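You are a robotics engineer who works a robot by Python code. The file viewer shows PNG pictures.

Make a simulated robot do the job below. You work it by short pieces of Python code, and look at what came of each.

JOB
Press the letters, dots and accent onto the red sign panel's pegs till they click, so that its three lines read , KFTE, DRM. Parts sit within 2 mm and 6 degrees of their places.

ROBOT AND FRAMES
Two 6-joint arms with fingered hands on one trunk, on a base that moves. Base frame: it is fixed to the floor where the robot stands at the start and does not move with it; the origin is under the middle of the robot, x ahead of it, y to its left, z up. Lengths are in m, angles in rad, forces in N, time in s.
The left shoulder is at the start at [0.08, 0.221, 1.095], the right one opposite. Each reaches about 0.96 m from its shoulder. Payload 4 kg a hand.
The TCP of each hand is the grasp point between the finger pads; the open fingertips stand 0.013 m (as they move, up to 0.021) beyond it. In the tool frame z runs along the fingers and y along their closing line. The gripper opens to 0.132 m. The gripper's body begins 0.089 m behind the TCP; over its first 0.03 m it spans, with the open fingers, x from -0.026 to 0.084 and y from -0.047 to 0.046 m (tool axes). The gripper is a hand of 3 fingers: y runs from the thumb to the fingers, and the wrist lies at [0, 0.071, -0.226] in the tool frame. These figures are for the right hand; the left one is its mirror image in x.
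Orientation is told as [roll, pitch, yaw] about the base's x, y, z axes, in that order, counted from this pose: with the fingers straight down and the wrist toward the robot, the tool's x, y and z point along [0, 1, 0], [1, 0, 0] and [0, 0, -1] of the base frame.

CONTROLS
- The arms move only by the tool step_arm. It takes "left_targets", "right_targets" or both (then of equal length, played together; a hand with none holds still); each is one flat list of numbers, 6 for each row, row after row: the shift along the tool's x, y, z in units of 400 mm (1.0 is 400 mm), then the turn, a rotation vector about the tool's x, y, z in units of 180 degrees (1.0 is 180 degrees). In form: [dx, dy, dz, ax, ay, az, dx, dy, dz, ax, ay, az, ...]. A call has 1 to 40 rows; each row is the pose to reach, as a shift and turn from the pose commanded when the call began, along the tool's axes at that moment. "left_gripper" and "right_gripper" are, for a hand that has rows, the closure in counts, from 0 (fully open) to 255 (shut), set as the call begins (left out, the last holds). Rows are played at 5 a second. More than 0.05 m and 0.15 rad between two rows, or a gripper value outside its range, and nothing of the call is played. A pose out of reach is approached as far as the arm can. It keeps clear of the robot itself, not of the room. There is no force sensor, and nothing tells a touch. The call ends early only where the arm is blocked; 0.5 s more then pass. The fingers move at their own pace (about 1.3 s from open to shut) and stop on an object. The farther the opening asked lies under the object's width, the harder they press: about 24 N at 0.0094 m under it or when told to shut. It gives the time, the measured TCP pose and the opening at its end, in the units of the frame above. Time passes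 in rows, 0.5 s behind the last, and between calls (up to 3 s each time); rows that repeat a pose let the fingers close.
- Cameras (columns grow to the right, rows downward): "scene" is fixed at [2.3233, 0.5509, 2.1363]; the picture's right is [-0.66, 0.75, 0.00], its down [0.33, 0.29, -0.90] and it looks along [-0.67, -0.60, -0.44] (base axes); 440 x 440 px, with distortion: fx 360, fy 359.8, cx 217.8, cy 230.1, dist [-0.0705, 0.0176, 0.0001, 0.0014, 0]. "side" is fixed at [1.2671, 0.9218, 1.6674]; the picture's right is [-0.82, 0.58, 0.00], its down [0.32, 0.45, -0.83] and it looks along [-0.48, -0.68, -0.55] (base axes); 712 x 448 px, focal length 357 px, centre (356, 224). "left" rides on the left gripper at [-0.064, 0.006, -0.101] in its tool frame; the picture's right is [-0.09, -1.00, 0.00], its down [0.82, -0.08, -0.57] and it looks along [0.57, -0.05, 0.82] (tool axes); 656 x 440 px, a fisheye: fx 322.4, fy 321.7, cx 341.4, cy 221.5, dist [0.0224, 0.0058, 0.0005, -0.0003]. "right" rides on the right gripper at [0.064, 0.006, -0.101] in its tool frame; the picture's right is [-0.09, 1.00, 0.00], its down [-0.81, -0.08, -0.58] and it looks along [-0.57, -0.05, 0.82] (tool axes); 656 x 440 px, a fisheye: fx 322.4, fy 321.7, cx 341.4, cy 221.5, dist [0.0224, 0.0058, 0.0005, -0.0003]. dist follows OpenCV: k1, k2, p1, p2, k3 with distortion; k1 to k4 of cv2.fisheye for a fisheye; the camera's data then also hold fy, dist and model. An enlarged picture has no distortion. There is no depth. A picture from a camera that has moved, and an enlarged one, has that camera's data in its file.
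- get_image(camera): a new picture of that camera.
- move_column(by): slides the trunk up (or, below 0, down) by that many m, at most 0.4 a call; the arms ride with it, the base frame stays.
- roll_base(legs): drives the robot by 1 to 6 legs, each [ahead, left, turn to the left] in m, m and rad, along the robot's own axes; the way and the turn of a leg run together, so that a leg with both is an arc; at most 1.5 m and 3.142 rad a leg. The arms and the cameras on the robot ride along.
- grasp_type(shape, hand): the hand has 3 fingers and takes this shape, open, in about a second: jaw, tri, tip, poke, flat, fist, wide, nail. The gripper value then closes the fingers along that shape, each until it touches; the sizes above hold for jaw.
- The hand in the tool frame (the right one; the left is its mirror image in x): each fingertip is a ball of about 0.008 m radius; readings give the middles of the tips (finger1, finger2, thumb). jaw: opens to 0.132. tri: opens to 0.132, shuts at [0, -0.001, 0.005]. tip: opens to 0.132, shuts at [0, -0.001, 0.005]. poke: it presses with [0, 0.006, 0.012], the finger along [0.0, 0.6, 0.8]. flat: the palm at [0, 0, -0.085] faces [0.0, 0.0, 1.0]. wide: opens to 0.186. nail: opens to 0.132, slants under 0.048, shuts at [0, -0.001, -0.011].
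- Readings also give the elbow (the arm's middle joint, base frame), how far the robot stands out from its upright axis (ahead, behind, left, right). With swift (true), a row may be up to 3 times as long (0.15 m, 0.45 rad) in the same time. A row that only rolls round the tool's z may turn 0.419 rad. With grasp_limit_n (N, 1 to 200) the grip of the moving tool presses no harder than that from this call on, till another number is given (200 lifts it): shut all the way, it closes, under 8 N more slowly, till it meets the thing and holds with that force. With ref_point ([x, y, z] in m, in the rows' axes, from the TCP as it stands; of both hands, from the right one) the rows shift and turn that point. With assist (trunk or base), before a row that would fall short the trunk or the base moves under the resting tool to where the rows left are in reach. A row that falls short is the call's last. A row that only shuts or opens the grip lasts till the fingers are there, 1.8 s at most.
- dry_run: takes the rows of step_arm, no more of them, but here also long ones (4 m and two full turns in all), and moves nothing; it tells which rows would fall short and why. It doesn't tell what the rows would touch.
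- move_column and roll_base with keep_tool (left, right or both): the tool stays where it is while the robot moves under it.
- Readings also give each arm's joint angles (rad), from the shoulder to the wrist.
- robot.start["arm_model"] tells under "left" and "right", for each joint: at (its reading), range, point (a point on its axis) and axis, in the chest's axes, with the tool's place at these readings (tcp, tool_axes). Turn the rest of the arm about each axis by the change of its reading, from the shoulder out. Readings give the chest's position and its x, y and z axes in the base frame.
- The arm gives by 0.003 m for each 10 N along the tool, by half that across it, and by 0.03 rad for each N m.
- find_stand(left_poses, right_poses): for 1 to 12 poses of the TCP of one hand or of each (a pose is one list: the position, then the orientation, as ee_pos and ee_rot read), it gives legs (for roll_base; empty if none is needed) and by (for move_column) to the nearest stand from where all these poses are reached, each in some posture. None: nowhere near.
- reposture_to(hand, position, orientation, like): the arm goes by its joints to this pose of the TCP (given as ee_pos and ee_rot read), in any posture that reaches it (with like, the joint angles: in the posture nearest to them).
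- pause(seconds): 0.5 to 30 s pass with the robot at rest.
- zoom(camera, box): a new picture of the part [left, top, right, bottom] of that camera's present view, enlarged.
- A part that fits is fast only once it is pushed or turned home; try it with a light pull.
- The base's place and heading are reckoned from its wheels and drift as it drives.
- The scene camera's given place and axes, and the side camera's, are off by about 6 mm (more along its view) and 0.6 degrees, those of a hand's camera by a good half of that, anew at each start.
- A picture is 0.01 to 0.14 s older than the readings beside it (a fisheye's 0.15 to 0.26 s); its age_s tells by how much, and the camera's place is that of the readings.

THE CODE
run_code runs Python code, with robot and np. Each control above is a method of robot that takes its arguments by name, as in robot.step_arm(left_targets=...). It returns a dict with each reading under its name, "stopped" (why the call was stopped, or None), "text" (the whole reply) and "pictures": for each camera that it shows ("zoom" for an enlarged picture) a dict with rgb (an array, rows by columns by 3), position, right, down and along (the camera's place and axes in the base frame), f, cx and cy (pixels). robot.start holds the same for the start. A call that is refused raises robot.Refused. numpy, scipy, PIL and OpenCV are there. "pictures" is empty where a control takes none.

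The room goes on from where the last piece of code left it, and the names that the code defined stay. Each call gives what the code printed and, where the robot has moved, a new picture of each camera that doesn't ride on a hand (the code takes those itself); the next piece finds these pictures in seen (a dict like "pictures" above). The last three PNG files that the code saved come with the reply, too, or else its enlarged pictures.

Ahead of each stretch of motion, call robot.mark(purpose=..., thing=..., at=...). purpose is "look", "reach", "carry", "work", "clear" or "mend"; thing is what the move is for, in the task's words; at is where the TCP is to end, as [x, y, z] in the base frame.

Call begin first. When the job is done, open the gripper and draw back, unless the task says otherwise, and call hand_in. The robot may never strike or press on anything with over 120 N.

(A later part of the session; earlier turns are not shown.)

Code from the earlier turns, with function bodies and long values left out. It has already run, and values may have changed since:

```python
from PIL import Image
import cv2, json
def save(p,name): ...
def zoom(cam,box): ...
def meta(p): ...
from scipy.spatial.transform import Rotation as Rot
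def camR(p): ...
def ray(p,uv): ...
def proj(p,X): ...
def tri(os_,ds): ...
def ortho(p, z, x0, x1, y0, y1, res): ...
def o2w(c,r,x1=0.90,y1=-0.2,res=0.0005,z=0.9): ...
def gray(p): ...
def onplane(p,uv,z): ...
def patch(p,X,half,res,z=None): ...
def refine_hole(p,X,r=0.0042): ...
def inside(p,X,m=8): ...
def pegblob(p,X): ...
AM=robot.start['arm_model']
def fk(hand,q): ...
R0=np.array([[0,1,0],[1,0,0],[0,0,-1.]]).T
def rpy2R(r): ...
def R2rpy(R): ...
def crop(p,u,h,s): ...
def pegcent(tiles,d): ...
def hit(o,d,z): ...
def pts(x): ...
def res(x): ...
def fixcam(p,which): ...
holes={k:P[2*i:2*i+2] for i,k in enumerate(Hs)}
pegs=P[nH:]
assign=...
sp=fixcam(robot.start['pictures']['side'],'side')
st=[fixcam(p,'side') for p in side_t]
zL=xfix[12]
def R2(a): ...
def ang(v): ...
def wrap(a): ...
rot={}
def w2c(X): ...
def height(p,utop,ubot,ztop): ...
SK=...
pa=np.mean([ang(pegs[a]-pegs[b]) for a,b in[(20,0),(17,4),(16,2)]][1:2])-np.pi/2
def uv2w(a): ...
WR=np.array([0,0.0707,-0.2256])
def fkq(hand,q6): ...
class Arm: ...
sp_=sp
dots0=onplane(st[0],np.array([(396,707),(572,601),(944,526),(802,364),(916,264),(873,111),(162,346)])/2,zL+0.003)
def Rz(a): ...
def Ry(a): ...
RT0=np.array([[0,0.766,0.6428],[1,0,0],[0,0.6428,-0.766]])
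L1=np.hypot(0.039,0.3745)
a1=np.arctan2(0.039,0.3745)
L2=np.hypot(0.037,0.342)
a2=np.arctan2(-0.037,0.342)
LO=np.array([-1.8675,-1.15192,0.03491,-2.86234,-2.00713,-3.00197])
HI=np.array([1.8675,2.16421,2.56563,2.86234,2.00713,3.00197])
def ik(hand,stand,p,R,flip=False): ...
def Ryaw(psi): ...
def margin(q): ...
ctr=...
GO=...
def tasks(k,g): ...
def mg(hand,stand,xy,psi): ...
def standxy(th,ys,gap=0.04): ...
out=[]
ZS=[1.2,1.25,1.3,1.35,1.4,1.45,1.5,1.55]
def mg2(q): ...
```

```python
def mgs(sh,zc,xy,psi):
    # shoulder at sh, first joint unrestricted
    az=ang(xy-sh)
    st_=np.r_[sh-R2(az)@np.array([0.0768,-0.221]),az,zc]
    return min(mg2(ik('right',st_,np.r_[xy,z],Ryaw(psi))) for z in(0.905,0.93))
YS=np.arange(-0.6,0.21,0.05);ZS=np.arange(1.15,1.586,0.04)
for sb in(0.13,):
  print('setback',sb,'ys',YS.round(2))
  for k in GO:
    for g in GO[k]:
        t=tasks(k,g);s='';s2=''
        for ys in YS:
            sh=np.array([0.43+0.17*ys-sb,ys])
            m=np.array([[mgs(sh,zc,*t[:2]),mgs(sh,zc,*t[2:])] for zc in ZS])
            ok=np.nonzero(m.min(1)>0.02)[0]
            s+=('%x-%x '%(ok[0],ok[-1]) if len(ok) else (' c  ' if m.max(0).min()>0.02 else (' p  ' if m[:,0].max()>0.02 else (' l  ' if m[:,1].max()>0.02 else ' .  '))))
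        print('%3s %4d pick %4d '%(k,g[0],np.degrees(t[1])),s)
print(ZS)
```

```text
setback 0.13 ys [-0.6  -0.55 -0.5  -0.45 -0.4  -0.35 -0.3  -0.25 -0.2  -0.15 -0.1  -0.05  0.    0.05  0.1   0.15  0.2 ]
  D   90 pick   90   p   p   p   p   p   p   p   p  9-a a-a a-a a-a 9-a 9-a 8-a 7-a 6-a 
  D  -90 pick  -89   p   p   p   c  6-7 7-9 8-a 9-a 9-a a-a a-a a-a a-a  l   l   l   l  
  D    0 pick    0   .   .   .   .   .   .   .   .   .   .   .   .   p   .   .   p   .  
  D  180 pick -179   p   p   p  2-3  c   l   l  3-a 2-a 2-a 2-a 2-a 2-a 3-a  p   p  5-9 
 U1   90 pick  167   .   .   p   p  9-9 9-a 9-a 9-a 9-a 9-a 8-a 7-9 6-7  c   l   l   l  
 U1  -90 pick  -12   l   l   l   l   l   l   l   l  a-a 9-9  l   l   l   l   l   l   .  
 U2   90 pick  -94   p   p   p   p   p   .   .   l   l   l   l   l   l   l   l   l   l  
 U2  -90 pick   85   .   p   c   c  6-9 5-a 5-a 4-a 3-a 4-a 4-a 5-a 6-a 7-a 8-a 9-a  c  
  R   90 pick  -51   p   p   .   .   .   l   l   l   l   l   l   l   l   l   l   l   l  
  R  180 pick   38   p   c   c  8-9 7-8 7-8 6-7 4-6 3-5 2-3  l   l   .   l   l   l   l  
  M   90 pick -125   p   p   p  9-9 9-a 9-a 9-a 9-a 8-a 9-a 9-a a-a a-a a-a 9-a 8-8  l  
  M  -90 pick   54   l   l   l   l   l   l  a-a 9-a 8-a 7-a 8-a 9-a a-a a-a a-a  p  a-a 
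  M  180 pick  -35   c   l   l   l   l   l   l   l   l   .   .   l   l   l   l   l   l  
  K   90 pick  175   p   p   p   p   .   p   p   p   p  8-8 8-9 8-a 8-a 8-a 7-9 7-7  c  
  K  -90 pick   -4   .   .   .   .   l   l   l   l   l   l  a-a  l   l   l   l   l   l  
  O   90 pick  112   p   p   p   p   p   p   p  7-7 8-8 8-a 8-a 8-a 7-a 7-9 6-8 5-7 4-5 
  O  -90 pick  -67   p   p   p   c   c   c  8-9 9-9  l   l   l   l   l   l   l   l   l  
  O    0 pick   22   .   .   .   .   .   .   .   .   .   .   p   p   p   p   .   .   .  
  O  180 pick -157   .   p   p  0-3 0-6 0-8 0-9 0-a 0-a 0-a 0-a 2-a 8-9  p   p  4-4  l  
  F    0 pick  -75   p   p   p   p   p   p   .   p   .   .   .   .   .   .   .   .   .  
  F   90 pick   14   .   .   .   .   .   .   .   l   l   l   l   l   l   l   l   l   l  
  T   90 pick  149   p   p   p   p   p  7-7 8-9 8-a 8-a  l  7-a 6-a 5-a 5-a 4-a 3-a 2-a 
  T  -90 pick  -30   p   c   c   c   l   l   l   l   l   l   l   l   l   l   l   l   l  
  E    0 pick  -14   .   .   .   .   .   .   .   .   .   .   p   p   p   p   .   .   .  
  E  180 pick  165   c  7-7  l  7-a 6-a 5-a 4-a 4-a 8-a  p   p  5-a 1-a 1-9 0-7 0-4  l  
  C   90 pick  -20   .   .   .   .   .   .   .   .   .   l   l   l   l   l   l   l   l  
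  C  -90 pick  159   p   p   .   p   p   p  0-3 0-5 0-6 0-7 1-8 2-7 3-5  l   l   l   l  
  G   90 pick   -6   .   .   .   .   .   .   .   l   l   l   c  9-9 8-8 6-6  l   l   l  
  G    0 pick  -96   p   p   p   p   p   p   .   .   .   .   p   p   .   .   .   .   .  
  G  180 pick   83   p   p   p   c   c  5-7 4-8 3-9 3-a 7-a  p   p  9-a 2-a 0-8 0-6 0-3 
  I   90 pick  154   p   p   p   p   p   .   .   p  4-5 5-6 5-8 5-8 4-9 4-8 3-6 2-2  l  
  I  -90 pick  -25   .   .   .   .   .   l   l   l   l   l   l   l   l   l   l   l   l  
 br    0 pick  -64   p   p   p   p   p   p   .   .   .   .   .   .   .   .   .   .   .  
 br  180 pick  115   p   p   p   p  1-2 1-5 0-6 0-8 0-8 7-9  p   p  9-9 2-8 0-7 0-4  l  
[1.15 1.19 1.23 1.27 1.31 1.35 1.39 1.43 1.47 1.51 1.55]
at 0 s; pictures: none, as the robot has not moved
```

```python
SK['R']=[[(-17,-24),(-17,24),(8,24),(17,15),(17,5),(9,-2),(-17,-2)],[(3,-2),(17,-24)]]
SK['K']=[[(-17,-24),(-17,24)],[(17,23),(-12,-5)],[(-7,0),(17,-24)]]
SK['br']=[[(-14,3),(-6,-3),(6,-3),(14,3)]]
def segs(k):
    k=k[0] if k in('U1','U2') else k
    return np.array([(l[i],l[i+1]) for l in SK[k] for i in range(len(l)-1)],float)
def sdf(sg_,P):
    P=np.asarray(P,float);a=sg_[:,0];d=sg_[:,1]-a
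    t=np.clip(((P[...,None,:]-a)*d).sum(-1)/(d*d).sum(-1),0,1)
    v=P[...,None,:]-(a+t[...,None]*d);n=np.linalg.norm(v,axis=-1);i=n.argmin(-1)
    return np.take_along_axis(n,i[...,None],-1)[...,0]-6,np.take_along_axis(v,i[...,None,None],-2)[...,0,:]
def contacts(sg_,ydir,xdir,s,sign):
    # ball comes from sign*ydir towards the middle; all entries that have 4 mm free run
    t=np.arange(60,-40,-0.25);P=s*xdir+(sign*t)[:,None]*ydir
    d,v=sdf(sg_,P);free=d>8;out=[]
    for i in np.nonzero(free[:-1]&~free[1:])[0]:
        if i>=16 and (d[i-16:i-12]>9.5).all() and free[i-16:i].all():
            n=v[i]/np.linalg.norm(v[i]);out.append((sign*t[i],np.degrees(np.arctan2(n@xdir,sign*n@ydir)),not free[:i].all()))
    return out
for k in ['F','R','K','G','C','M','T','br']:
    sg_=segs(k);print(k)
    for phi in range(-180,180,10):
        yd=np.array([-np.sin(np.radians(phi)),np.cos(np.radians(phi))]);xd=np.array([yd[1],-yd[0]])
        ss=np.arange(-32,33);cf={s:contacts(sg_,yd,xd,s,1) for s in ss};ct={s:contacts(sg_,yd,xd,s,-1) for s in ss}
        best=None
        for s in range(-18,19):
            for t in ct[s]:
              for f1 in cf[s-12]:
                for f2 in cf[s+12]:
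                    if abs(f1[0]-f2[0])>3 or f1[0]-t[0]<20: continue
                    sc_=max(abs(t[1]),abs(f1[1]),abs(f2[1]))+abs(s)*0.5+10*(t[2]+f1[2])
                    if best is None or sc_<best[0]:best=(round(sc_),s,round(t[0]),round(f1[0],1),round(f2[0],1),[round(x[1]) for x in(t,f1,f2)],t[2],f1[2])
        if best and best[0]<42:print('   ',phi,best)
```

```text
10], False, False)
K
    -10 (37, -7, -40, np.float64(34.8), np.float64(37.5), [23, 8, -33], False, False)
    90 (34, 17, -30, np.float64(31.2), np.float64(30.2), [-25, 0, 21], False, False)
G
    -180 (21, 0, -38, np.float64(37.2), np.float64(37.2), [0, -21, 21], False, False)
    -170 (24, 4, -39, np.float64(38.0), np.float64(35.8), [5, -22, 20], False, False)
    -160 (25, 0, -39, np.float64(34.2), np.float64(36.2), [7, -25, 20], False, False)
    -150 (25, 0, -37, np.float64(34.0), np.float64(37.0), [15, -18, 25], False, False)
    -140 (22, 3, -36, np.float64(34.8), np.float64(36.0), [5, -21, 21], False, False)
    -130 (27, 6, -35, np.float64(35.0), np.float64(34.2), [24, -24, 17], False, False)
    -120 (31, 3, -34, np.float64(30.8), np.float64(33.2), [28, -30, 15], False, False)
    -110 (27, 4, -32, np.float64(30.2), np.float64(32.2), [20, -20, 25], False, False)
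    -100 (29, 5, -31, np.float64(29.8), np.float64(31.8), [10, -25, 26], False, False)
    -90 (29, 8, -31, np.float64(29.8), np.float64(29.8), [0, -25, 25], False, False)
    -80 (14, -7, -30, np.float64(31.0), np.float64(30.5), [-10, 10, 0], False, False)
    -70 (39, 12, -34, np.float64(27.0), np.float64(24.5), [19, -33, 21], False, False)
    -20 (35, 0, -39, np.float64(36.2), np.float64(38.5), [-7, -20, 35], False, False)
    -10 (14, 0, -39, np.float64(36.5), np.float64(39.5), [10, -10, 14], False, False)
    0 (10, 3, -38, np.float64(38.0), np.float64(38.0), [0, -8, 8], False, False)
    10 (16, 6, -38, np.float64(38.5), np.float64(35.5), [13, -13, 10], False, False)
    20 (25, 0, -39, np.float64(34.2), np.float64(36.2), [7, -25, 20], False, False)
    30 (25, 0, -37, np.float64(34.0), np.float64(37.0), [15, -18, 25], False, False)
    40 (22, 3, -36, np.float64(34.8), np.float64(36.0), [5, -21, 21], False, False)
    50 (27, 6, -35, np.float64(35.0), np.float64(34.2), [24, -24, 17], False, False)
    60 (32, 3, -34, np.float64(30.8), np.float64(33.2), [28, -30, 15], False, False)
    70 (26, 3, -32, np.float64(29.8), np.float64(32.8), [20, -20, 25], False, False)
    80 (19, 3, -31, np.float64(30.0), np.float64(32.8), [10, -10, 17], False, False)
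    90 (1, -2, -31, np.float64(31.2), np.float64(31.2), [0, 0, 0], False, False)
    100 (19, -3, -30, np.float64(32.8), np.float64(30.0), [8, -17, 10], False, False)
    110 (27, -3, -28, np.float64(32.8), np.float64(29.8), [20, -25, 20], False, False)
    120 (32, -4, -26, np.float64(33.0), np.float64(31.2), [26, -15, 30], False, False)
    130 (26, -7, -25, np.float64(34.0), np.float64(35.2), [23, -21, 20], False, False)
    140 (30, -1, -39, np.float64(36.8), np.float64(34.0), [-27, -12, 29], False, False)
    150 (25, 0, -42, np.float64(37.0), np.float64(34.0), [-3, -25, 18], False, False)
    160 (25, 0, -40, np.float64(36.2), np.float64(34.2), [17, -20, 25], False, False)
    170 (24, -4, -40, np.float64(35.8), np.float64(38.0), [10, -20, 22], False, False)
C
    -140 (32, 2, -36, np.float64(34.5), np.float64(37.5), [5, -25, -31], False, False)
    -130 (27, 6, -35, np.float64(35.0), np.float64(34.2), [24, -24, 17], False, False)
    -120 (34, 9, -31, np.float64(34.2), np.float64(31.8), [30, -28, 15], False, False)
    -90 (8, 0, -31, np.float64(31.0), np.float64(31.0), [0, 8, -8], False, False)
    -60 (35, -9, -31, np.float64(31.8), np.float64(34.2), [-30, -15, 28], False, False)
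    -50 (27, -6, -35, np.float64(34.2), np.float64(35.0), [-24, -17, 24], False, False)
    -40 (22, -3, -36, np.float64(36.0), np.float64(34.8), [-5, -21, 21], False, False)
    -30 (25, 0, -37, np.float64(37.0), np.float64(34.0), [-15, -25, 18], False, False)
    -20 (32, 1, -50, np.float64(36.5), np.float64(33.8), [-31, -20, 25], False, False)
    -10 (26, -4, -51, np.float64(35.8), np.float64(38.0), [-24, -20, 22], False, False)
    0 (21, 0, -51, np.float64(37.2), np.float64(37.2), [21, -21, 21], False, False)
    10 (35, 0, -46, np.float64(35.5), np.float64(36.5), [35, -35, 10], False, False)
    20 (26, 2, -38, np.float64(35.0), np.float64(35.5), [15, -25, 20], False, False)
    30 (25, 0, -37, np.float64(34.0), np.float64(37.0), [15, -18, 25], False, False)
    40 (22, 3, -36, np.float64(34.8), np.float64(36.0), [5, -21, 21], False, False)
    50 (27, 6, -35, np.float64(35.0), np.float64(34.2), [24, -24, 17], False, False)
    60 (32, 3, -34, np.float64(30.8), np.float64(33.2), [28, -30, 15], False, False)
    70 (36, 3, 4, np.float64(29.8), np.float64(32.8), [20, -20, 25], True, False)
    80 (29, 3, 4, np.float64(30.0), np.float64(32.8), [10, -10, 17], True, False)
    90 (10, 0, 3, np.float64(31.2), np.float64(31.2), [0, 0, 0], True, False)
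    100 (29, -3, 4, np.float64(32.8), np.float64(30.0), [-10, -17, 10], True, False)
    110 (36, -3, 4, np.float64(32.8), np.float64(29.8), [-20, -25, 20], True, False)
    120 (20, -18, -22, np.float64(37.5), np.float64(35.8), [11, 2, -10], False, False)
M
    -110 (37, 11, -32, np.float64(36.0), np.float64(39.0), [20, -20, 31], False, False)
    -100 (22, 12, -32, np.float64(34.8), np.float64(37.5), [10, -10, 16], False, False)
    -90 (0, 0, -34, np.float64(34.2), np.float64(34.2), [0, 0, 0], False, False)
    -80 (22, -12, -32, np.float64(37.5), np.float64(34.8), [-10, -16, 10], False, False)
    -70 (37, -11, -32, np.float64(39.0), np.float64(36.0), [-20, -31, 20], False, False)
    0 (35, 0, -17, np.float64(35.5), np.float64(35.5), [0, 35, -35], False, False)
    70 (37, 11, -32, np.float64(36.0), np.float64(39.0), [20, -20, 31], False, False)
    80 (22, 12, -32, np.float64(34.8), np.float64(37.5), [10, -10, 16], False, False)
    90 (0, 0, -34, np.float64(34.2), np.float64(34.2), [0, 0, 0], False, False)
    100 (22, -12, -32, np.float64(37.5), np.float64(34.8), [-10, -16, 10], False, False)
    110 (37, -11, -32, np.float64(39.0), np.float64(36.0), [-20, -31, 20], False, False)
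T
    -120 (35, -11, -41, np.float64(15.2), np.float64(16.8), [5, 27, -30], False, False)
    -110 (41, 18, -8, np.float64(17.2), np.float64(20.2), [20, -20, 32], False, False)
    -100 (26, 16, -12, np.float64(15.0), np.float64(17.5), [10, -10, 18], False, False)
    -90 (2, 4, -14, np.float64(14.2), np.float64(14.0), [0, 0, 0], False, False)
    -20 (38, 4, -36, np.float64(37.8), np.float64(39.8), [-17, -20, 36], False, False)
    -10 (16, 4, -38, np.float64(37.2), np.float64(40.2), [-1, -10, 14], False, False)
    0 (0, 0, -38, np.float64(38.2), np.float64(38.2), [0, 0, 0], False, False)
    10 (16, -4, -38, np.float64(40.2), np.float64(37.2), [1, -14, 10], False, False)
    20 (38, -4, -36, np.float64(39.8), np.float64(37.8), [17, -36, 20], False, False)
    90 (2, -4, -14, np.float64(14.0), np.float64(14.2), [0, 0, 0], False, False)
    100 (26, -16, -12, np.float64(17.5), np.float64(15.0), [-10, -18, 10], False, False)
    110 (41, -18, -8, np.float64(20.2), np.float64(17.2), [-20, -32, 20], False, False)
    120 (35, 11, -41, np.float64(16.8), np.float64(15.2), [-5, 30, -27], False, False)
br
    -180 (25, 0, -11, np.float64(15.8), np.float64(15.8), [0, -25, 25], False, False)
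    -170 (27, -1, -11, np.float64(16.0), np.float64(15.2), [-10, -27, 19], False, False)
    -160 (22, -3, -11, np.float64(16.5), np.float64(15.0), [-20, -17, 20], False, False)
    -150 (32, -5, -10, np.float64(18.0), np.float64(15.8), [-30, -14, 30], False, False)
    -140 (41, -9, -8, np.float64(18.0), np.float64(19.0), [-3, -36, 24], False, False)
    -10 (40, -7, -18, np.float64(13.8), np.float64(16.8), [-7, -20, -36], False, False)
    0 (8, 0, -17, np.float64(17.0), np.float64(17.0), [0, 8, -8], False, False)
    10 (40, 7, -18, np.float64(16.8), np.float64(13.8), [7, 36, 20], False, False)
    140 (41, 9, -8, np.float64(19.0), np.float64(18.0), [3, -24, 36], False, False)
    150 (32, 5, -10, np.float64(15.8), np.float64(18.0), [30, -30, 14], False, False)
    160 (22, 3, -11, np.float64(15.0), np.float64(16.5), [20, -20, 17], False, False)
    170 (27, 1, -11, np.float64(15.2), np.float64(16.0), [10, -19, 27], False, False)
at 0 s; pictures: none, as the robot has not moved
```

```python
def glist(k,lim=45,dd=3,step=5):
    sg_=segs(k);print(k)
    for phi in range(-180,180,step):
        yd=np.array([-np.sin(np.radians(phi)),np.cos(np.radians(phi))]);xd=np.array([yd[1],-yd[0]])
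        ss=np.arange(-36,37);cf={s:contacts(sg_,yd,xd,s,1) for s in ss};ct={s:contacts(sg_,yd,xd,s,-1) for s in ss}
        best=None
        for s in range(-20,21):
            for t in ct[s]:
              for f1 in cf[s-12]:
                for f2 in cf[s+12]:
                    if abs(f1[0]-f2[0])>dd or f1[0]-t[0]<20: continue
                    sc_=max(abs(t[1]),abs(f1[1]),abs(f2[1]))+abs(s)*0.5+10*(t[2]+f1[2])
                    if best is None or sc_<best[0]:best=(round(sc_),s,round(t[0]),float(f1[0]),float(f2[0]),[round(x[1]) for x in(t,f1,f2)],int(t[2]),int(f1[2]))
        if best and best[0]<lim:print(' ',phi,*best)
glist('F',50);glist('R',36)
```

```text
F
  -160 40 -5 -39 14.25 12.5 [-20, -37, 20] 0 0
  -155 41 -5 -40 14.75 12.25 [-25, -39, 25] 0 0
  -150 43 -5 -41 15.25 12.25 [-30, -41, 30] 0 0
  -145 38 8 -41 18.75 21.75 [34, 14, -33] 0 0
  -140 46 7 -40 19.75 18.0 [42, 8, -42] 0 0
  -130 47 14 -29 18.75 16.25 [40, 33, -13] 0 0
  -115 14 -16 -40 19.25 22.25 [-6, 4, -1] 0 0
  -110 12 -16 -38 22.0 22.5 [3, 1, -4] 0 0
  -105 19 -17 -37 24.25 22.5 [7, -6, -11] 0 0
  -100 41 -6 -33 23.75 20.75 [10, 38, 32] 0 0
  -35 45 -2 -44 36.75 39.5 [-7, -35, 44] 0 0
  -30 41 0 -43 37.0 40.0 [11, -30, 41] 0 0
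  -25 39 2 -41 37.5 40.0 [31, -25, 38] 0 0
  -15 31 5 -13 37.5 40.0 [15, -15, 29] 0 0
  -10 16 4 -14 37.25 40.25 [10, -10, 14] 0 0
  -5 6 1 -14 37.25 39.5 [5, -5, -5] 0 0
  0 0 -1 -14 38.25 38.25 [0, 0, 0] 0 0
  5 5 0 -14 39.25 37.25 [-5, 5, 5] 0 0
  10 16 -4 -14 40.25 37.25 [-10, -14, 10] 0 0
  15 31 -5 -13 40.0 37.5 [-15, -29, 15] 0 0
  20 38 -4 -14 39.75 37.75 [-20, -36, 20] 0 0
  25 39 -2 -15 40.0 37.5 [-25, -38, 25] 0 0
  30 41 0 -16 40.0 37.0 [-30, -41, 30] 0 0
  35 45 2 -18 39.5 36.75 [-22, -44, 35] 0 0
  45 47 4 -20 36.0 37.75 [-10, -45, 45] 0 0
  60 48 10 -21 34.75 37.0 [23, -30, 43] 0 0
  65 42 11 -20 33.75 36.75 [31, -25, 37] 0 0
  85 5 0 -23 30.25 32.25 [-3, -5, -5] 0 0
  90 0 0 -23 31.25 31.25 [0, 0, 0] 0 0
  95 5 0 -23 32.25 30.25 [3, 5, 5] 0 0
  100 39 -16 6 33.0 32.25 [-10, -31, 10] 0 0
  115 42 -11 -20 36.75 33.75 [-31, -37, 25] 0 0
  120 48 -10 -21 37.0 34.75 [-23, -43, 30] 0 0
R
  -180 21 0 -38 37.25 37.25 [0, 21, -21] 0 0
  -175 26 3 -38 38.25 36.0 [-5, 24, -17] 0 0
  -110 35 -13 -38 24.0 25.25 [15, -21, 29] 0 0
  -100 33 1 -32 29.75 32.75 [10, -10, -33] 0 0
  -95 14 8 -30 30.5 33.0 [5, 10, -10] 0 0
  -90 17 9 -31 31.0 30.75 [0, 8, -12] 0 0
  -85 16 11 -32 31.25 28.75 [-5, 10, -10] 0 0
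  -80 34 -7 -30 31.5 30.0 [-10, -31, 29] 0 0
  -75 33 -6 -30 32.0 30.25 [-15, -30, 27] 0 0
  -70 27 -5 -31 32.5 30.5 [-20, -25, 25] 0 0
  -65 27 -4 -32 33.25 30.5 [-25, -20, 25] 0 0
  -60 32 -4 -34 33.75 31.25 [-30, -15, 30] 0 0
  -40 25 -3 -42 36.5 35.25 [-23, -24, 24] 0 0
  -35 25 -1 -44 37.0 35.0 [-3, -24, 24] 0 0
  -30 30 0 -43 37.0 34.75 [11, -30, 20] 0 0
  -25 25 -1 -42 36.0 35.0 [17, -25, 20] 0 0
  -20 26 -2 -41 35.5 36.0 [24, -20, 25] 0 0
  -15 29 -4 -40 35.25 37.75 [26, -15, 27] 0 0
  -10 35 -5 -38 35.75 38.75 [32, -10, 13] 0 0
  -5 22 -11 -39 36.0 38.25 [16, -16, -5] 0 0
  0 31 -11 -37 36.75 38.25 [25, -25, 0] 0 0
  75 33 13 -29 32.5 35.25 [15, -15, 26] 0 0
  80 24 13 -29 31.75 34.25 [10, -10, 18] 0 0
  85 8 6 -30 30.75 32.75 [-2, -5, -5] 0 0
  90 3 5 -31 31.25 31.25 [0, 0, 0] 0 0
  95 7 3 -32 32.0 30.0 [-5, 5, 5] 0 0
  100 29 -13 -22 34.25 31.75 [22, -18, 10] 0 0
  175 26 -3 -38 36.0 38.25 [5, 17, -24] 0 0
at 0 s; pictures: none, as the robot has not moved
```

```python
GO={'D':[(90,0,0,46),(-90,0,0,46),(180,-5.5,0,60)],'U1':[(90,0,2,46),(-90,0,2,46)],'U2':[(90,0,2,46),(-90,0,2,46)],
'R':[(180,0,0,59),(-90,0,-9,46),(-67,0,4,47)],'M':[(90,0,-5,52),(-90,0,-5,52)],'K':[(90,-8,0,28)],'O':[(90,0,0,46),(-90,0,0,46),(90,0,0,46,1),(-90,0,0,46,1)],
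'F':[(-108.4,-2,17.5,44)],'T':[(90,0,-7,12),(-90,0,-7,12)],'E':[(180,0,0,60),(90,-4,0,38)],'C':[(-90,0,0,46)],'G':[(-80,-1,7,45),(-138,-2,-2,55)],'I':[(90,0,0,12),(-90,0,0,12),(90,0,0,12,1),(-90,0,0,12,1)],'br':[(180,0,-2,11)]}
def tasks(k,g):
    i,j=assign[k];pl=pegs[28,:2]+uv2w(pa)@(np.array(ctr[k])+g[1:3])/1000
    r=rot[k]+(np.pi if len(g)>4 else 0)
    pk=holes[k].mean(0)[:2]+R2(-r)@(pl-(pegs[i]+pegs[j])[:2]/2)
    return pk,wrap(pa+np.radians(g[0])-r),pl,wrap(pa+np.radians(g[0]))
def mg(hand,stand,xy,psi):
    return min(mg2(ik(hand,stand,np.r_[xy,z],Ryaw(psi))) for z in(0.903,0.93))
ZS=np.arange(1.2,1.581,0.02)
TT={k:[tasks(k,g) for g in GO[k]] for k in GO}
for thd in(50,60):
  th=-0.168-np.radians(thd)
  for ys in(-0.25,-0.2,-0.17,-0.14,-0.11,-0.08):
    yb=ys-(0.221*np.cos(np.radians(thd))-0.08*np.sin(np.radians(thd)))
    b=standxy(th,yb,0.035);sh=b+R2(th)@np.array([0.0768,0.221])
    print('head',np.degrees(th).round(),'base',b,'shoulder',sh)
    s=''
    for k in GO:
        s+=k+':'
        for g,t in zip(GO[k],TT[k]):
            ok=[zc for zc in ZS if min(mg('left',(b[0],b[1],th,zc),*t[:2]),mg('left',(b[0],b[1],th,zc),*t[2:]))>0.03]
            if ok:s+=' %d%s[%d-%d]'%(g[0],'*' if len(g)>4 else '',round(ok[0]*100)-100,round(ok[-1]*100)-100)
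        s+='; '
    print('   ',s)
```

```text
head -60.0 base [ 0.0387 -0.2739] shoulder [ 0.2682 -0.2284]
    D: 90[50-52] -90[50-58] 180[24-58]; U1: 90[52-58] -90[56-58]; U2: -90[30-58]; R: 180[30-40] -90[28-54] -67[38-54]; M: 90[50-58] -90[48-58]; K:; O: 90[44-46] -90[50-52] -90*[20-58]; F: -108[20-58]; T: 90[46-58]; E: 180[32-58] 90[44-58]; C: -90[20-40]; G: -80[28-42] -138[48-54]; I: 90[30-32] -90*[24-44]; br: 180[20-48]; 
head -60.0 base [ 0.0472 -0.2239] shoulder [ 0.2767 -0.1784]
    D: 90[52-58] -90[52-58] 180[22-58]; U1: 90[50-58] -90[52-56]; U2: -90[26-58]; R: 180[22-34] -90[42-50] -67[42-50]; M: 90[48-58] -90[44-58]; K: 90[44-46]; O: 90[46-52] -90[50-50] 90*[50-50] -90*[22-58]; F: -108[20-58]; T: 90[46-58]; E: 90[42-58]; C: -90[20-44]; G: -80[26-46]; I: 90[34-40] -90*[20-48]; br: 180[30-52]; 
head -60.0 base [ 0.0523 -0.1939] shoulder [ 0.2818 -0.1484]
    D: 90[54-58] -90[54-58] 180[22-58]; U1: 90[48-58] -90[50-52]; U2: -90[28-58]; R: 180[22-28] -67[44-48]; M: 90[50-58] -90[42-58]; K: 90[46-50]; O: 90[46-56] -90*[24-58]; F: -108[20-56]; T:; E: 90[40-58]; C: -90[20-46]; G: -80[30-46]; I: 90[34-42] -90*[20-48]; br: 180[46-52]; 
head -60.0 base [ 0.0574 -0.1639] shoulder [ 0.2869 -0.1184]
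    D: 90[54-58] -90[54-58] 180[22-58]; U1: 90[48-58] -90[48-48]; U2: -90[30-58]; R:; M: 90[52-58] -90[46-58]; K: 90[46-52]; O: 90[46-58] -90*[28-58]; F: -108[24-54]; T: 90[48-58]; E: 90[40-58]; C: -90[20-48]; G: -80[32-48]; I: 90[34-46] -90*[22-50]; br:; 
head -60.0 base [ 0.0625 -0.1339] shoulder [ 0.292  -0.0884]
    D: 90[54-58] -90[56-58] 180[22-58]; U1: 90[46-56] -90[44-44]; U2: -90[34-58]; R:; M: 90[52-58] -90[48-58]; K: 90[48-56]; O: 90[46-58] -90*[30-58]; F: -108[26-50]; T: 90[42-58]; E: 90[38-58]; C: -90[20-50]; G: -80[34-48]; I: 90[34-48] -90*[26-52]; br:; 
head -60.0 base [ 0.0676 -0.1039] shoulder [ 0.2971 -0.0584]
    D: 90[54-58] -90[56-58] 180[22-58]; U1: 90[44-52]; U2: -90[36-58]; R:; M: 90[54-58] -90[50-58]; K: 90[48-58]; O: 90[46-58] -90*[32-58]; F: -108[26-48]; T: 90[40-58]; E: 180[42-58] 90[36-58]; C: -90[24-46]; G: -80[36-48] -138[54-58]; I: 90[34-50] -90*[28-52]; br:; 
head -70.0 base [ 0.0503 -0.2352] shoulder [ 0.2842 -0.2303]
    D: -90[52-58]; U1: 90[52-58] -90[56-58]; U2: -90[32-58]; R: 180[32-42] -90[28-56] -67[38-56]; M: 90[50-58] -90[48-58]; K:; O: 90[46-50] -90[52-54] -90*[20-58]; F: -108[20-58]; T: 90[48-58]; E: 180[32-58] 90[44-58]; C: -90[20-44]; G: -80[28-46] -138[56-56]; I: 90[34-36] -90*[22-48]; br: 180[20-50]; 
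head -70.0 base [ 0.0588 -0.1852] shoulder [ 0.2927 -0.1803]
    D: -90[54-58]; U1: 90[52-58] -90[54-56]; U2: -90[28-58]; R: 180[24-38] -90[48-52] -67[42-52]; M: 90[50-58] -90[42-58]; K:; O: 90[48-54] -90[52-52] 90*[52-52] -90*[24-58]; F: -108[20-58]; T: 90[46-58]; E: 90[42-58]; C: -90[20-48]; G: -80[28-48]; I: 90[36-42] -90*[20-50]; br: 180[30-54]; 
head -70.0 base [ 0.0639 -0.1552] shoulder [ 0.2978 -0.1503]
    D: -90[54-58]; U1: 90[50-58] -90[50-54]; U2: -90[30-58]; R: 180[22-32] -67[44-50]; M: 90[52-58] -90[44-58]; K: 90[48-52]; O: 90[48-56] -90*[26-58]; F: -108[22-58]; T:; E: 90[42-58]; C: -90[20-50]; G: -80[32-50]; I: 90[36-46] -90*[22-52]; br: 180[46-56]; 
head -70.0 base [ 0.069  -0.1252] shoulder [ 0.3029 -0.1203]
    D: -90[56-58]; U1: 90[48-58] -90[48-50]; U2: -90[32-58]; R: 180[24-26] -67[46-46]; M: 90[52-58] -90[46-58]; K: 90[48-54]; O: 90[48-58] -90[50-50] 90*[50-50] -90*[28-58]; F: -108[24-54]; T: 90[44-58]; E: 90[40-58]; C: -90[20-52]; G: -80[34-50]; I: 90[36-48] -90*[24-52]; br:; 
head -70.0 base [ 0.0741 -0.0952] shoulder [ 0.308  -0.0903]
    D: -90[56-58] 180[22-58]; U1: 90[46-58] -90[44-46]; U2: -90[34-58]; R:; M: 90[54-58] -90[48-58]; K: 90[48-56]; O: 90[48-58] -90*[30-58]; F: -108[26-52]; T: 90[42-58]; E: 90[38-58]; C: -90[22-52]; G: -80[36-50] -138[58-58]; I: 90[36-50] -90*[28-54]; br:; 
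head -70.0 base [ 0.0792 -0.0652] shoulder [ 0.3131 -0.0603]
    D: 90[54-58] -90[56-58] 180[22-58]; U1: 90[44-54]; U2: -90[36-58]; R:; M: 90[54-58] -90[50-58]; K: 90[50-58]; O: 90[48-58] -90*[32-58]; F: -108[28-50]; T: 90[40-58]; E: 180[42-58] 90[36-58]; C: -90[24-48]; G: -80[38-50] -138[44-58]; I: 90[36-52] -90*[30-54]; br:;
at 0 s; pictures: none, as the robot has not moved
```

```python
za=fixcam(zoom('side',[400,90,640,330]),'side');zc_=fixcam(zoom('scene',[335,150,440,345]),'scene');zr2=zoom('right',[60,0,340,200])
def drawbase(p,poses,zs=(0.0,0.25)):
    im=p['rgb'].copy()
    for (bx,by,th),col in zip(poses,[(255,0,0),(0,255,255),(255,255,0)]):
        c=np.array([(0.237,0.25),(0.237,-0.25),(-0.29,-0.25),(-0.29,0.25)])@R2(th).T+[bx,by]
        for z in zs:
            cv2.polylines(im,[proj(p,np.c_[c,np.full(4,z)]).astype(np.int32)],True,col,1)
    return im
ps=[(0,0,0),(0.04,-0.2,-1.128)]
for n,p in zip('abc',(za,zc_,zr2)):
    im=drawbase(p,ps);Image.fromarray(im).resize((int(im.shape[1]*1.6),int(im.shape[0]*1.6)),Image.LANCZOS).save(n+'.png')
```

```text
at 0 s; pictures: a.png, b.png, c.png
```

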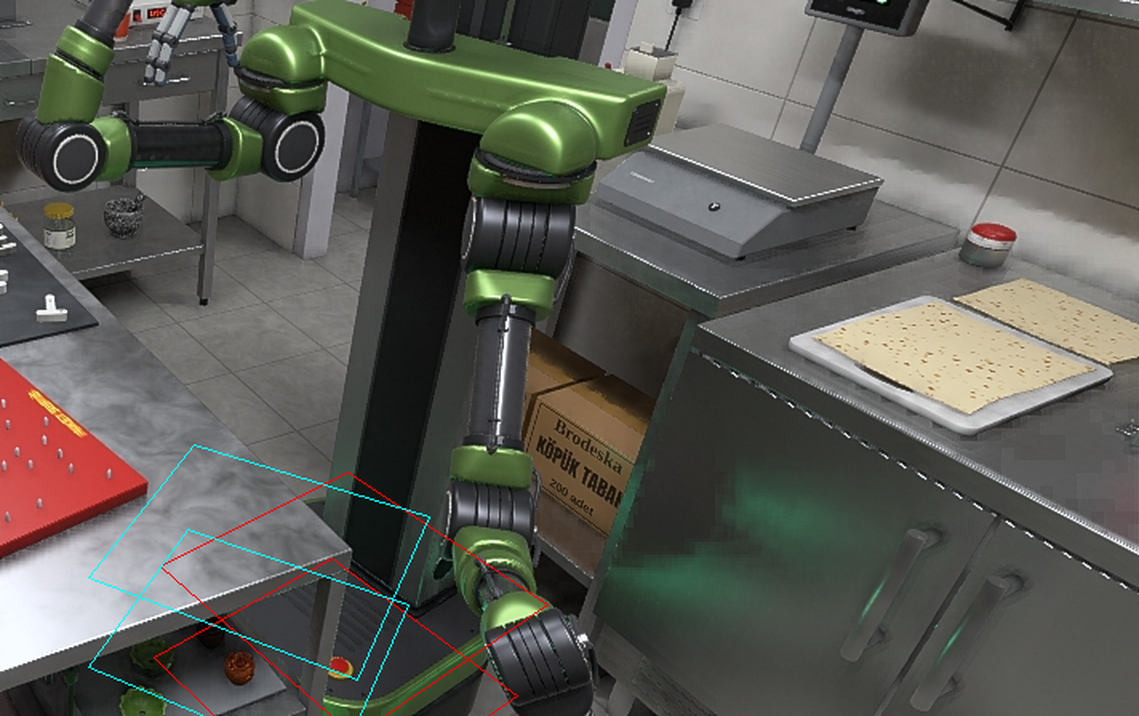

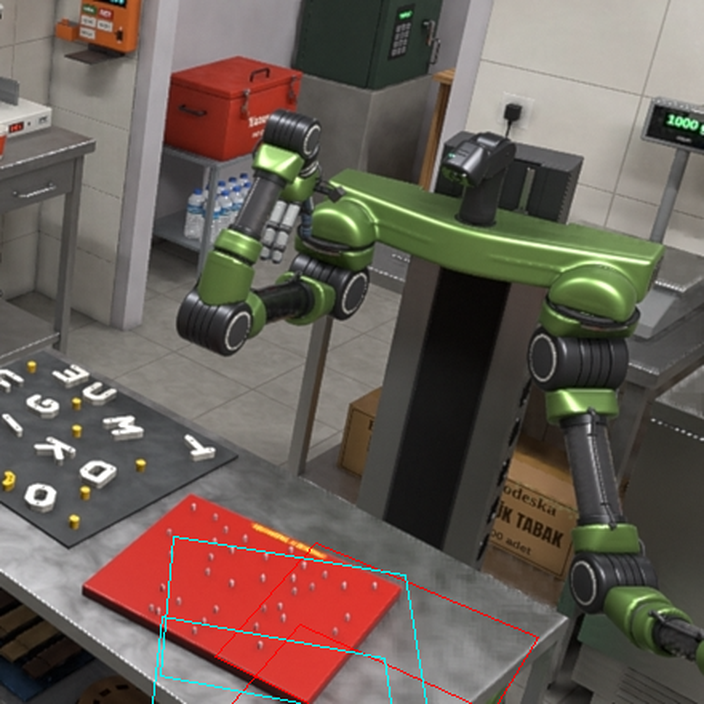

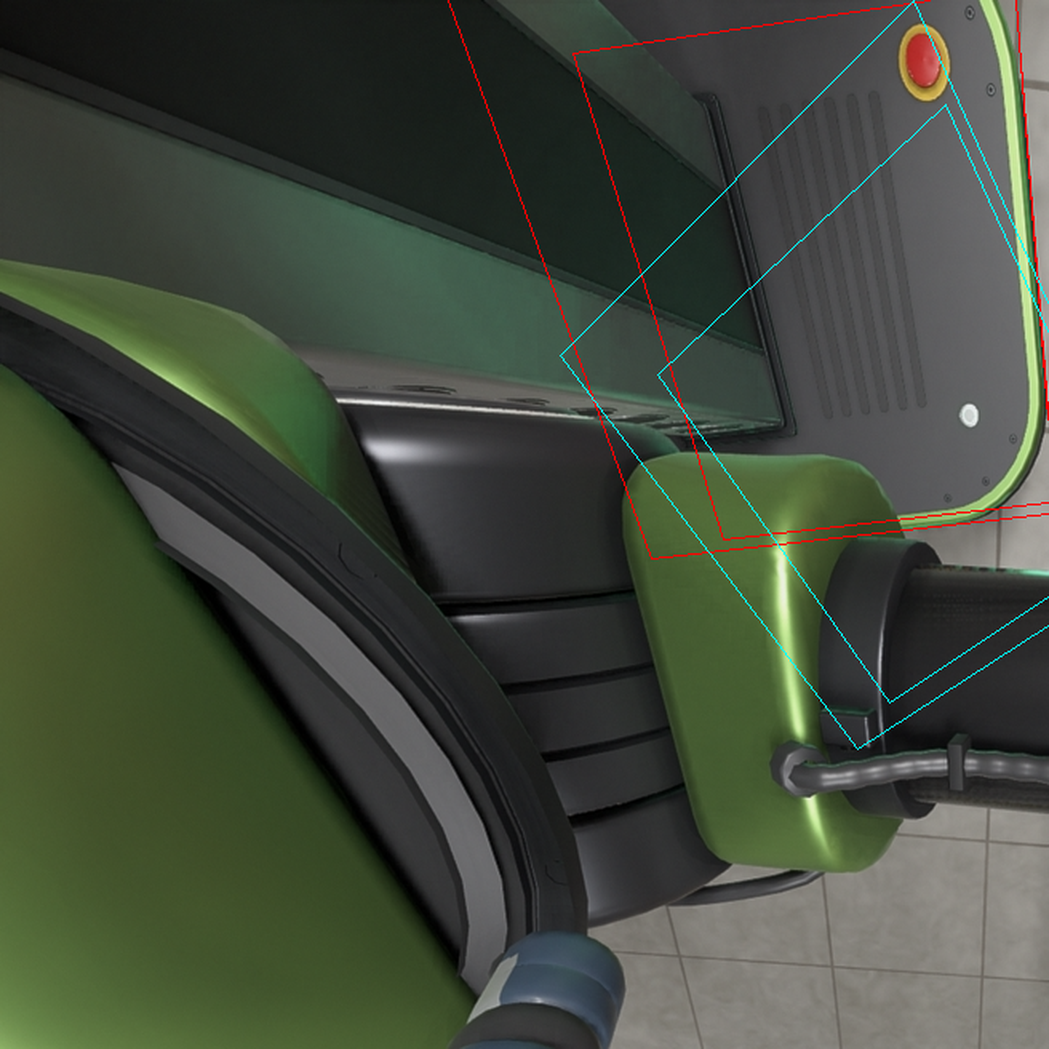

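```python
za=fixcam(zoom('side',[470,120,650,300]),'side');zc_=fixcam(zoom('scene',[360,195,440,305]),'scene')
for n,p in zip('ab',(za,zc_)):
    im=np.clip((p['rgb']/255.)**0.7*255,0,255).astype(np.uint8);Image.fromarray(im).resize((int(im.shape[1]*2),int(im.shape[0]*2)),Image.LANCZOS).save(n+'.png')
zl3=zoom('left',[0,0,656,440]);save(robot.get_image(camera='left')['pictures']['left'],'c.png')
```

```text
at 0 s; pictures: a.png, b.png, c.png
```

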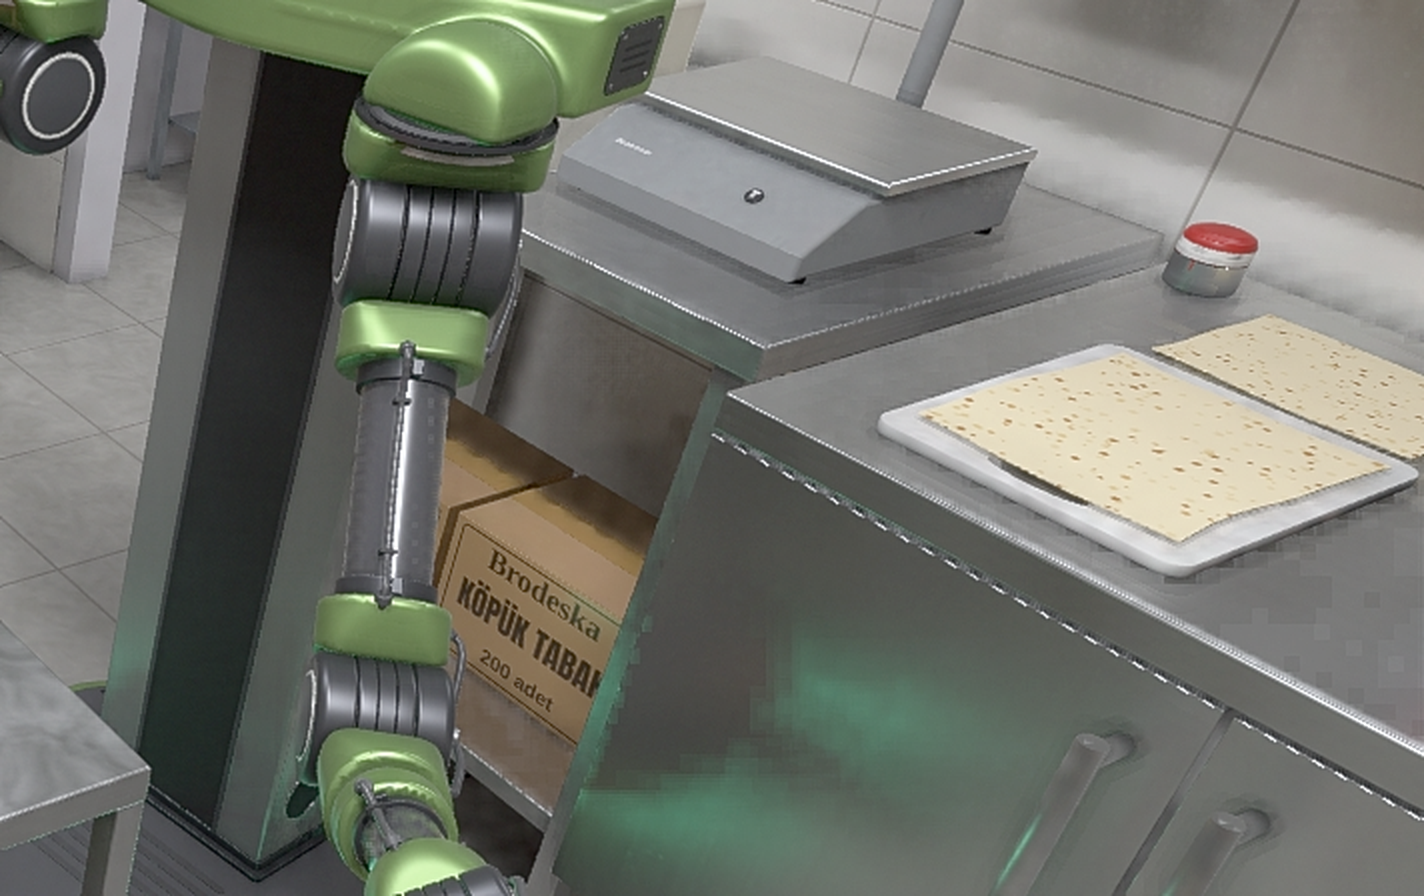

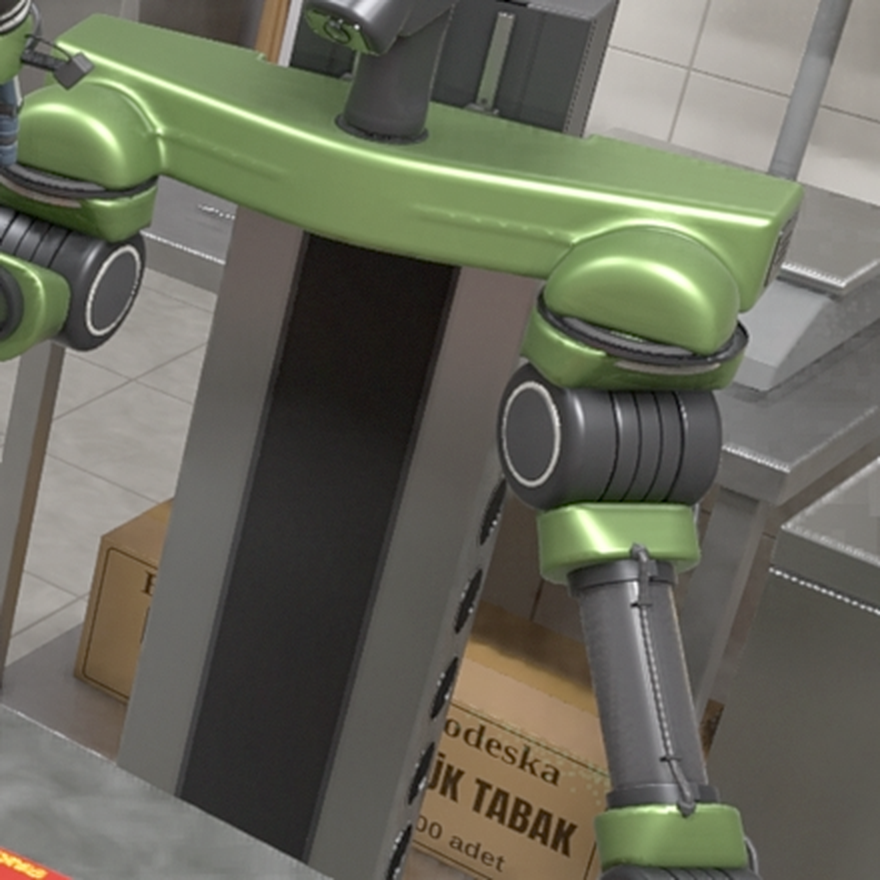

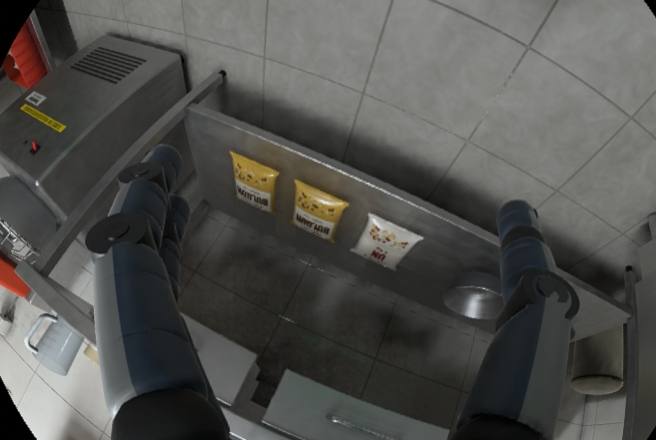

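```python
for n,a,b in[('scale table corner',(764,347),(782,472)),('counter corner',(728,396),(781,527)),('scale plate',(890,189),(840,292)),('box',(460,512),None)]:
    if b: print(n,tri([za['position'],zc_['position']],[ray(za,np.array(a)/2)[0],ray(zc_,np.array(b)/2)[0]]))
X,_=tri([za['position'],zc_['position']],[ray(za,np.array((764,347))/2)[0],ray(zc_,np.array((782,472))/2)[0]])
print(onplane(za,np.array([(525,232),(1160,233)])/2,X[2]),onplane(zc_,np.array([(145,237),(222,265)])/2,X[2]))
for thd,cd in((55,0.353),(55,0.34)):
  th=-0.168-np.radians(thd)
  for ys in(-0.21,-0.195,-0.18,-0.165):
    yb=ys-(0.221*np.cos(np.radians(thd))-0.08*np.sin(np.radians(thd)))
    b=np.array([0.43+0.17*yb,yb])-cd*np.array([np.cos(-0.168),np.sin(-0.168)]);sh=b+R2(th)@np.array([0.0768,0.221])
    print('head',np.degrees(th).round(),'base',b,'shoulder',sh,'rear',b+R2(th)@[-0.29,-0.25])
    s=''
    for k in GO:
        s+=k+':'
        for g,t in zip(GO[k],TT[k]):
            ok=[zc for zc in ZS if min(mg('left',(b[0],b[1],th,zc),*t[:2]),mg('left',(b[0],b[1],th,zc),*t[2:]))>0.03]
            if ok:s+=' %d%s[%d-%d]'%(g[0],'*' if len(g)>4 else '',round(ok[0]*100)-100,round(ok[-1]*100)-100)
        s+='; '
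    print('   ',s)
```

```text
scale table corner (array([-0.415 ,  0.2962,  0.877 ]), [np.float64(0.0016317146556959709), np.float64(0.0016317146556959316)])
counter corner (array([-0.3215,  0.317 ,  0.8666]), [np.float64(0.000570224003622068), np.float64(0.0005702240036219862)])
scale plate (array([-0.6201,  0.2772,  0.9787]), [np.float64(0.002461371368835088), np.float64(0.0024613713688352674)])
[[-0.4685  0.011   0.877 ]
 [-1.0206  0.4049  0.877 ]] [[-0.525  -0.3294  0.877 ]
 [-0.5101 -0.2426  0.877 ]]
head -65.0 base [ 0.0359 -0.2122] shoulder [ 0.2685 -0.1869] rear [-0.3143 -0.0573]
    D: -90[52-58]; U1: 90[50-58] -90[54-56]; U2: -90[26-58]; R: 180[24-34] -90[36-50] -67[42-50]; M: 90[48-58] -90[44-58]; K: 90[42-44]; O: 90[46-50] -90[50-50] 90*[50-50] -90*[20-58]; F: -108[20-58]; T: 90[44-58]; E: 90[42-58]; C: -90[20-42]; G: -80[26-44]; I: 90[32-36] -90*[20-46]; br: 180[24-50]; 
head -65.0 base [ 0.0384 -0.1972] shoulder [ 0.271  -0.1719] rear [-0.3117 -0.0423]
    D: -90[52-58]; U1: 90[50-58] -90[52-54]; U2: -90[26-58]; R: 180[22-30] -90[42-50] -67[42-50]; M: 90[48-58] -90[44-58]; K: 90[44-46]; O: 90[46-52] -90*[22-58]; F: -108[20-56]; T: 90[44-58]; E: 90[42-58]; C: -90[20-44]; G: -80[26-44]; I: 90[32-38] -90*[20-46]; br: 180[34-50]; 
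head -65.0 base [ 0.041  -0.1822] shoulder [ 0.2736 -0.1569] rear [-0.3092 -0.0273]
    D: 90[54-58] -90[54-58] 180[22-58]; U1: 90[48-58] -90[50-52]; U2: -90[28-58]; R: 180[22-28] -90[48-48] -67[44-48]; M: 90[50-58] -90[42-58]; K: 90[44-48]; O: 90[46-54] -90[48-48] 90*[48-48] -90*[24-58]; F: -108[20-56]; T:; E: 90[40-58]; C: -90[20-46]; G: -80[28-44]; I: 90[32-40] -90*[20-48]; br: 180[42-52]; 
head -65.0 base [ 0.0435 -0.1672] shoulder [ 0.2761 -0.1419] rear [-0.3066 -0.0123]
    D: 90[54-58] -90[54-58] 180[22-58]; U1: 90[48-58] -90[50-50]; U2: -90[30-58]; R: 180[22-24] -67[44-46]; M: 90[50-58] -90[44-58]; K: 90[46-50]; O: 90[46-54] -90*[24-58]; F: -108[20-54]; T:; E: 90[40-58]; C: -90[20-46]; G: -80[30-46]; I: 90[34-42] -90*[20-48]; br: 180[50-52]; 
head -65.0 base [ 0.0487 -0.2144] shoulder [ 0.2813 -0.1891] rear [-0.3015 -0.0595]
    D: -90[52-58]; U1: 90[50-58] -90[54-56]; U2: -90[26-58]; R: 180[26-36] -90[42-52] -67[42-52]; M: 90[48-58] -90[44-58]; K: 90[44-44]; O: 90[46-52] -90[50-52] 90*[50-52] -90*[22-58]; F: -108[20-58]; T: 90[46-58]; E: 180[56-58] 90[42-58]; C: -90[20-46]; G: -80[28-46]; I: 90[34-40] -90*[20-48]; br: 180[24-52]; 
head -65.0 base [ 0.0512 -0.1994] shoulder [ 0.2838 -0.1741] rear [-0.2989 -0.0445]
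    D: -90[54-58]; U1: 90[50-58] -90[52-56]; U2: -90[28-58]; R: 180[22-34] -90[48-50] -67[42-50]; M: 90[48-58] -90[42-58]; K: 90[46-48]; O: 90[48-54] -90[50-50] 90*[50-50] -90*[22-58]; F: -108[20-58]; T: 90[46-58]; E: 90[42-58]; C: -90[20-46]; G: -80[28-46]; I: 90[34-42] -90*[20-48]; br: 180[32-52]; 
head -65.0 base [ 0.0538 -0.1844] shoulder [ 0.2864 -0.1591] rear [-0.2964 -0.0295]
    D: -90[54-58]; U1: 90[50-58] -90[52-54]; U2: -90[28-58]; R: 180[22-32] -67[44-50]; M: 90[50-58] -90[42-58]; K: 90[46-48]; O: 90[48-54] -90[50-50] 90*[50-50] -90*[24-58]; F: -108[20-56]; T:; E: 90[42-58]; C: -90[20-48]; G: -80[30-48]; I: 90[34-44] -90*[20-50]; br: 180[40-54]; 
head -65.0 base [ 0.0563 -0.1694] shoulder [ 0.2889 -0.1441] rear [-0.2938 -0.0145]
    D: 90[54-58] -90[54-58] 180[22-58]; U1: 90[48-58] -90[50-52]; U2: -90[30-58]; R: 180[22-28] -67[44-48]; M: 90[50-58] -90[44-58]; K: 90[46-50]; O: 90[48-56] -90[50-50] 90*[50-50] -90*[26-58]; F: -108[22-56]; T:; E: 90[40-58]; C: -90[20-48]; G: -80[30-48]; I: 90[36-44] -90*[20-50]; br: 180[50-54];
at 0 s; pictures: none, as the robot has not moved
```

```python
LOG=[]
def show(r):
    print({k:r[k] for k in('stopped','clock','left_ee_pos','left_ee_rot','left_gripper_width','left_joint angles','robot x, y, heading','chest position') if k in r})
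robot.mark(purpose='reach',thing='dot',at=[0.82,-0.29,0.90])
r=robot.move_column(by=0.345);show(r)
if r['stopped'] is None and r['left_ee_pos'][2]>1.02:
    r=robot.roll_base(legs=[[0.043,-0.199,0.0],[0.0,0.0,-1.128]]);show(r)
print(r['text'])
last=r
```

```text
{'stopped': None, 'clock': 4.7, 'left_ee_pos': [0.5333, 0.6861, 1.0488], 'left_ee_rot': [0.374, -0.339, -0.067], 'left_gripper_width': 0.1322, 'left_joint angles': [0.716, 0.651, 0.0, 1.353, -0.531, -2.014, -0.82], 'robot x, y, heading': [-0.0019, 0.0005, 0.001], 'chest position': [0.0034, 0.0005, 1.4406]}
{'stopped': None, 'clock': 9.3, 'left_ee_pos': [0.8946, -0.3912, 1.0493], 'left_ee_rot': [0.373, -0.34, -1.199], 'left_gripper_width': 0.1322, 'left_joint angles': [0.716, 0.649, 0.0, 1.354, -0.531, -2.014, -0.822], 'robot x, y, heading': [0.0479, -0.1977, -1.134], 'chest position': [0.0492, -0.2018, 1.44]}
clock: 9.3
left_ee_pos: [0.8946, -0.3912, 1.0493]
left_ee_rot: [0.373, -0.34, -1.199]
left_gripper_width: 0.1322
left_shape: jaw
left_fingertips: [[-0.0122, 0.0741, 0.0047], [0.0127, 0.0735, 0.0044], [0.0001, -0.0751, 0.0043]]
left_joint angles: [0.716, 0.649, 0.0, 1.354, -0.531, -2.014, -0.822]
left_elbow: [0.5137, -0.2831, 1.165]
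right_ee_pos: [-0.0812, -0.5137, 1.5642]
right_ee_rot: [-0.003, 0.002, -1.132]
right_gripper_width: 0.1321
right_shape: jaw
right_fingertips: [[0.0119, 0.0744, 0.0051], [-0.0122, 0.074, 0.0046], [-0.0001, -0.0752, 0.004]]
right_joint angles: [0.134, 1.587, 0.0, 2.135, 0.091, 1.868, -0.077]
right_elbow: [-0.0063, -0.7234, 1.4814]
trunk travel left (down, up): [-0.692, 0.148]
robot x, y, heading: [0.0479, -0.1977, -1.134]
stands out: [0.616, 0.29, 0.706, 0.325]
chest position: [0.0492, -0.2018, 1.44]
chest axes: [[0.4245, -0.9054, -0.0025], [0.9054, 0.4245, -0.0013], [0.0022, -0.0017, 1.0]]
at 9 s; pictures: scene, side
```

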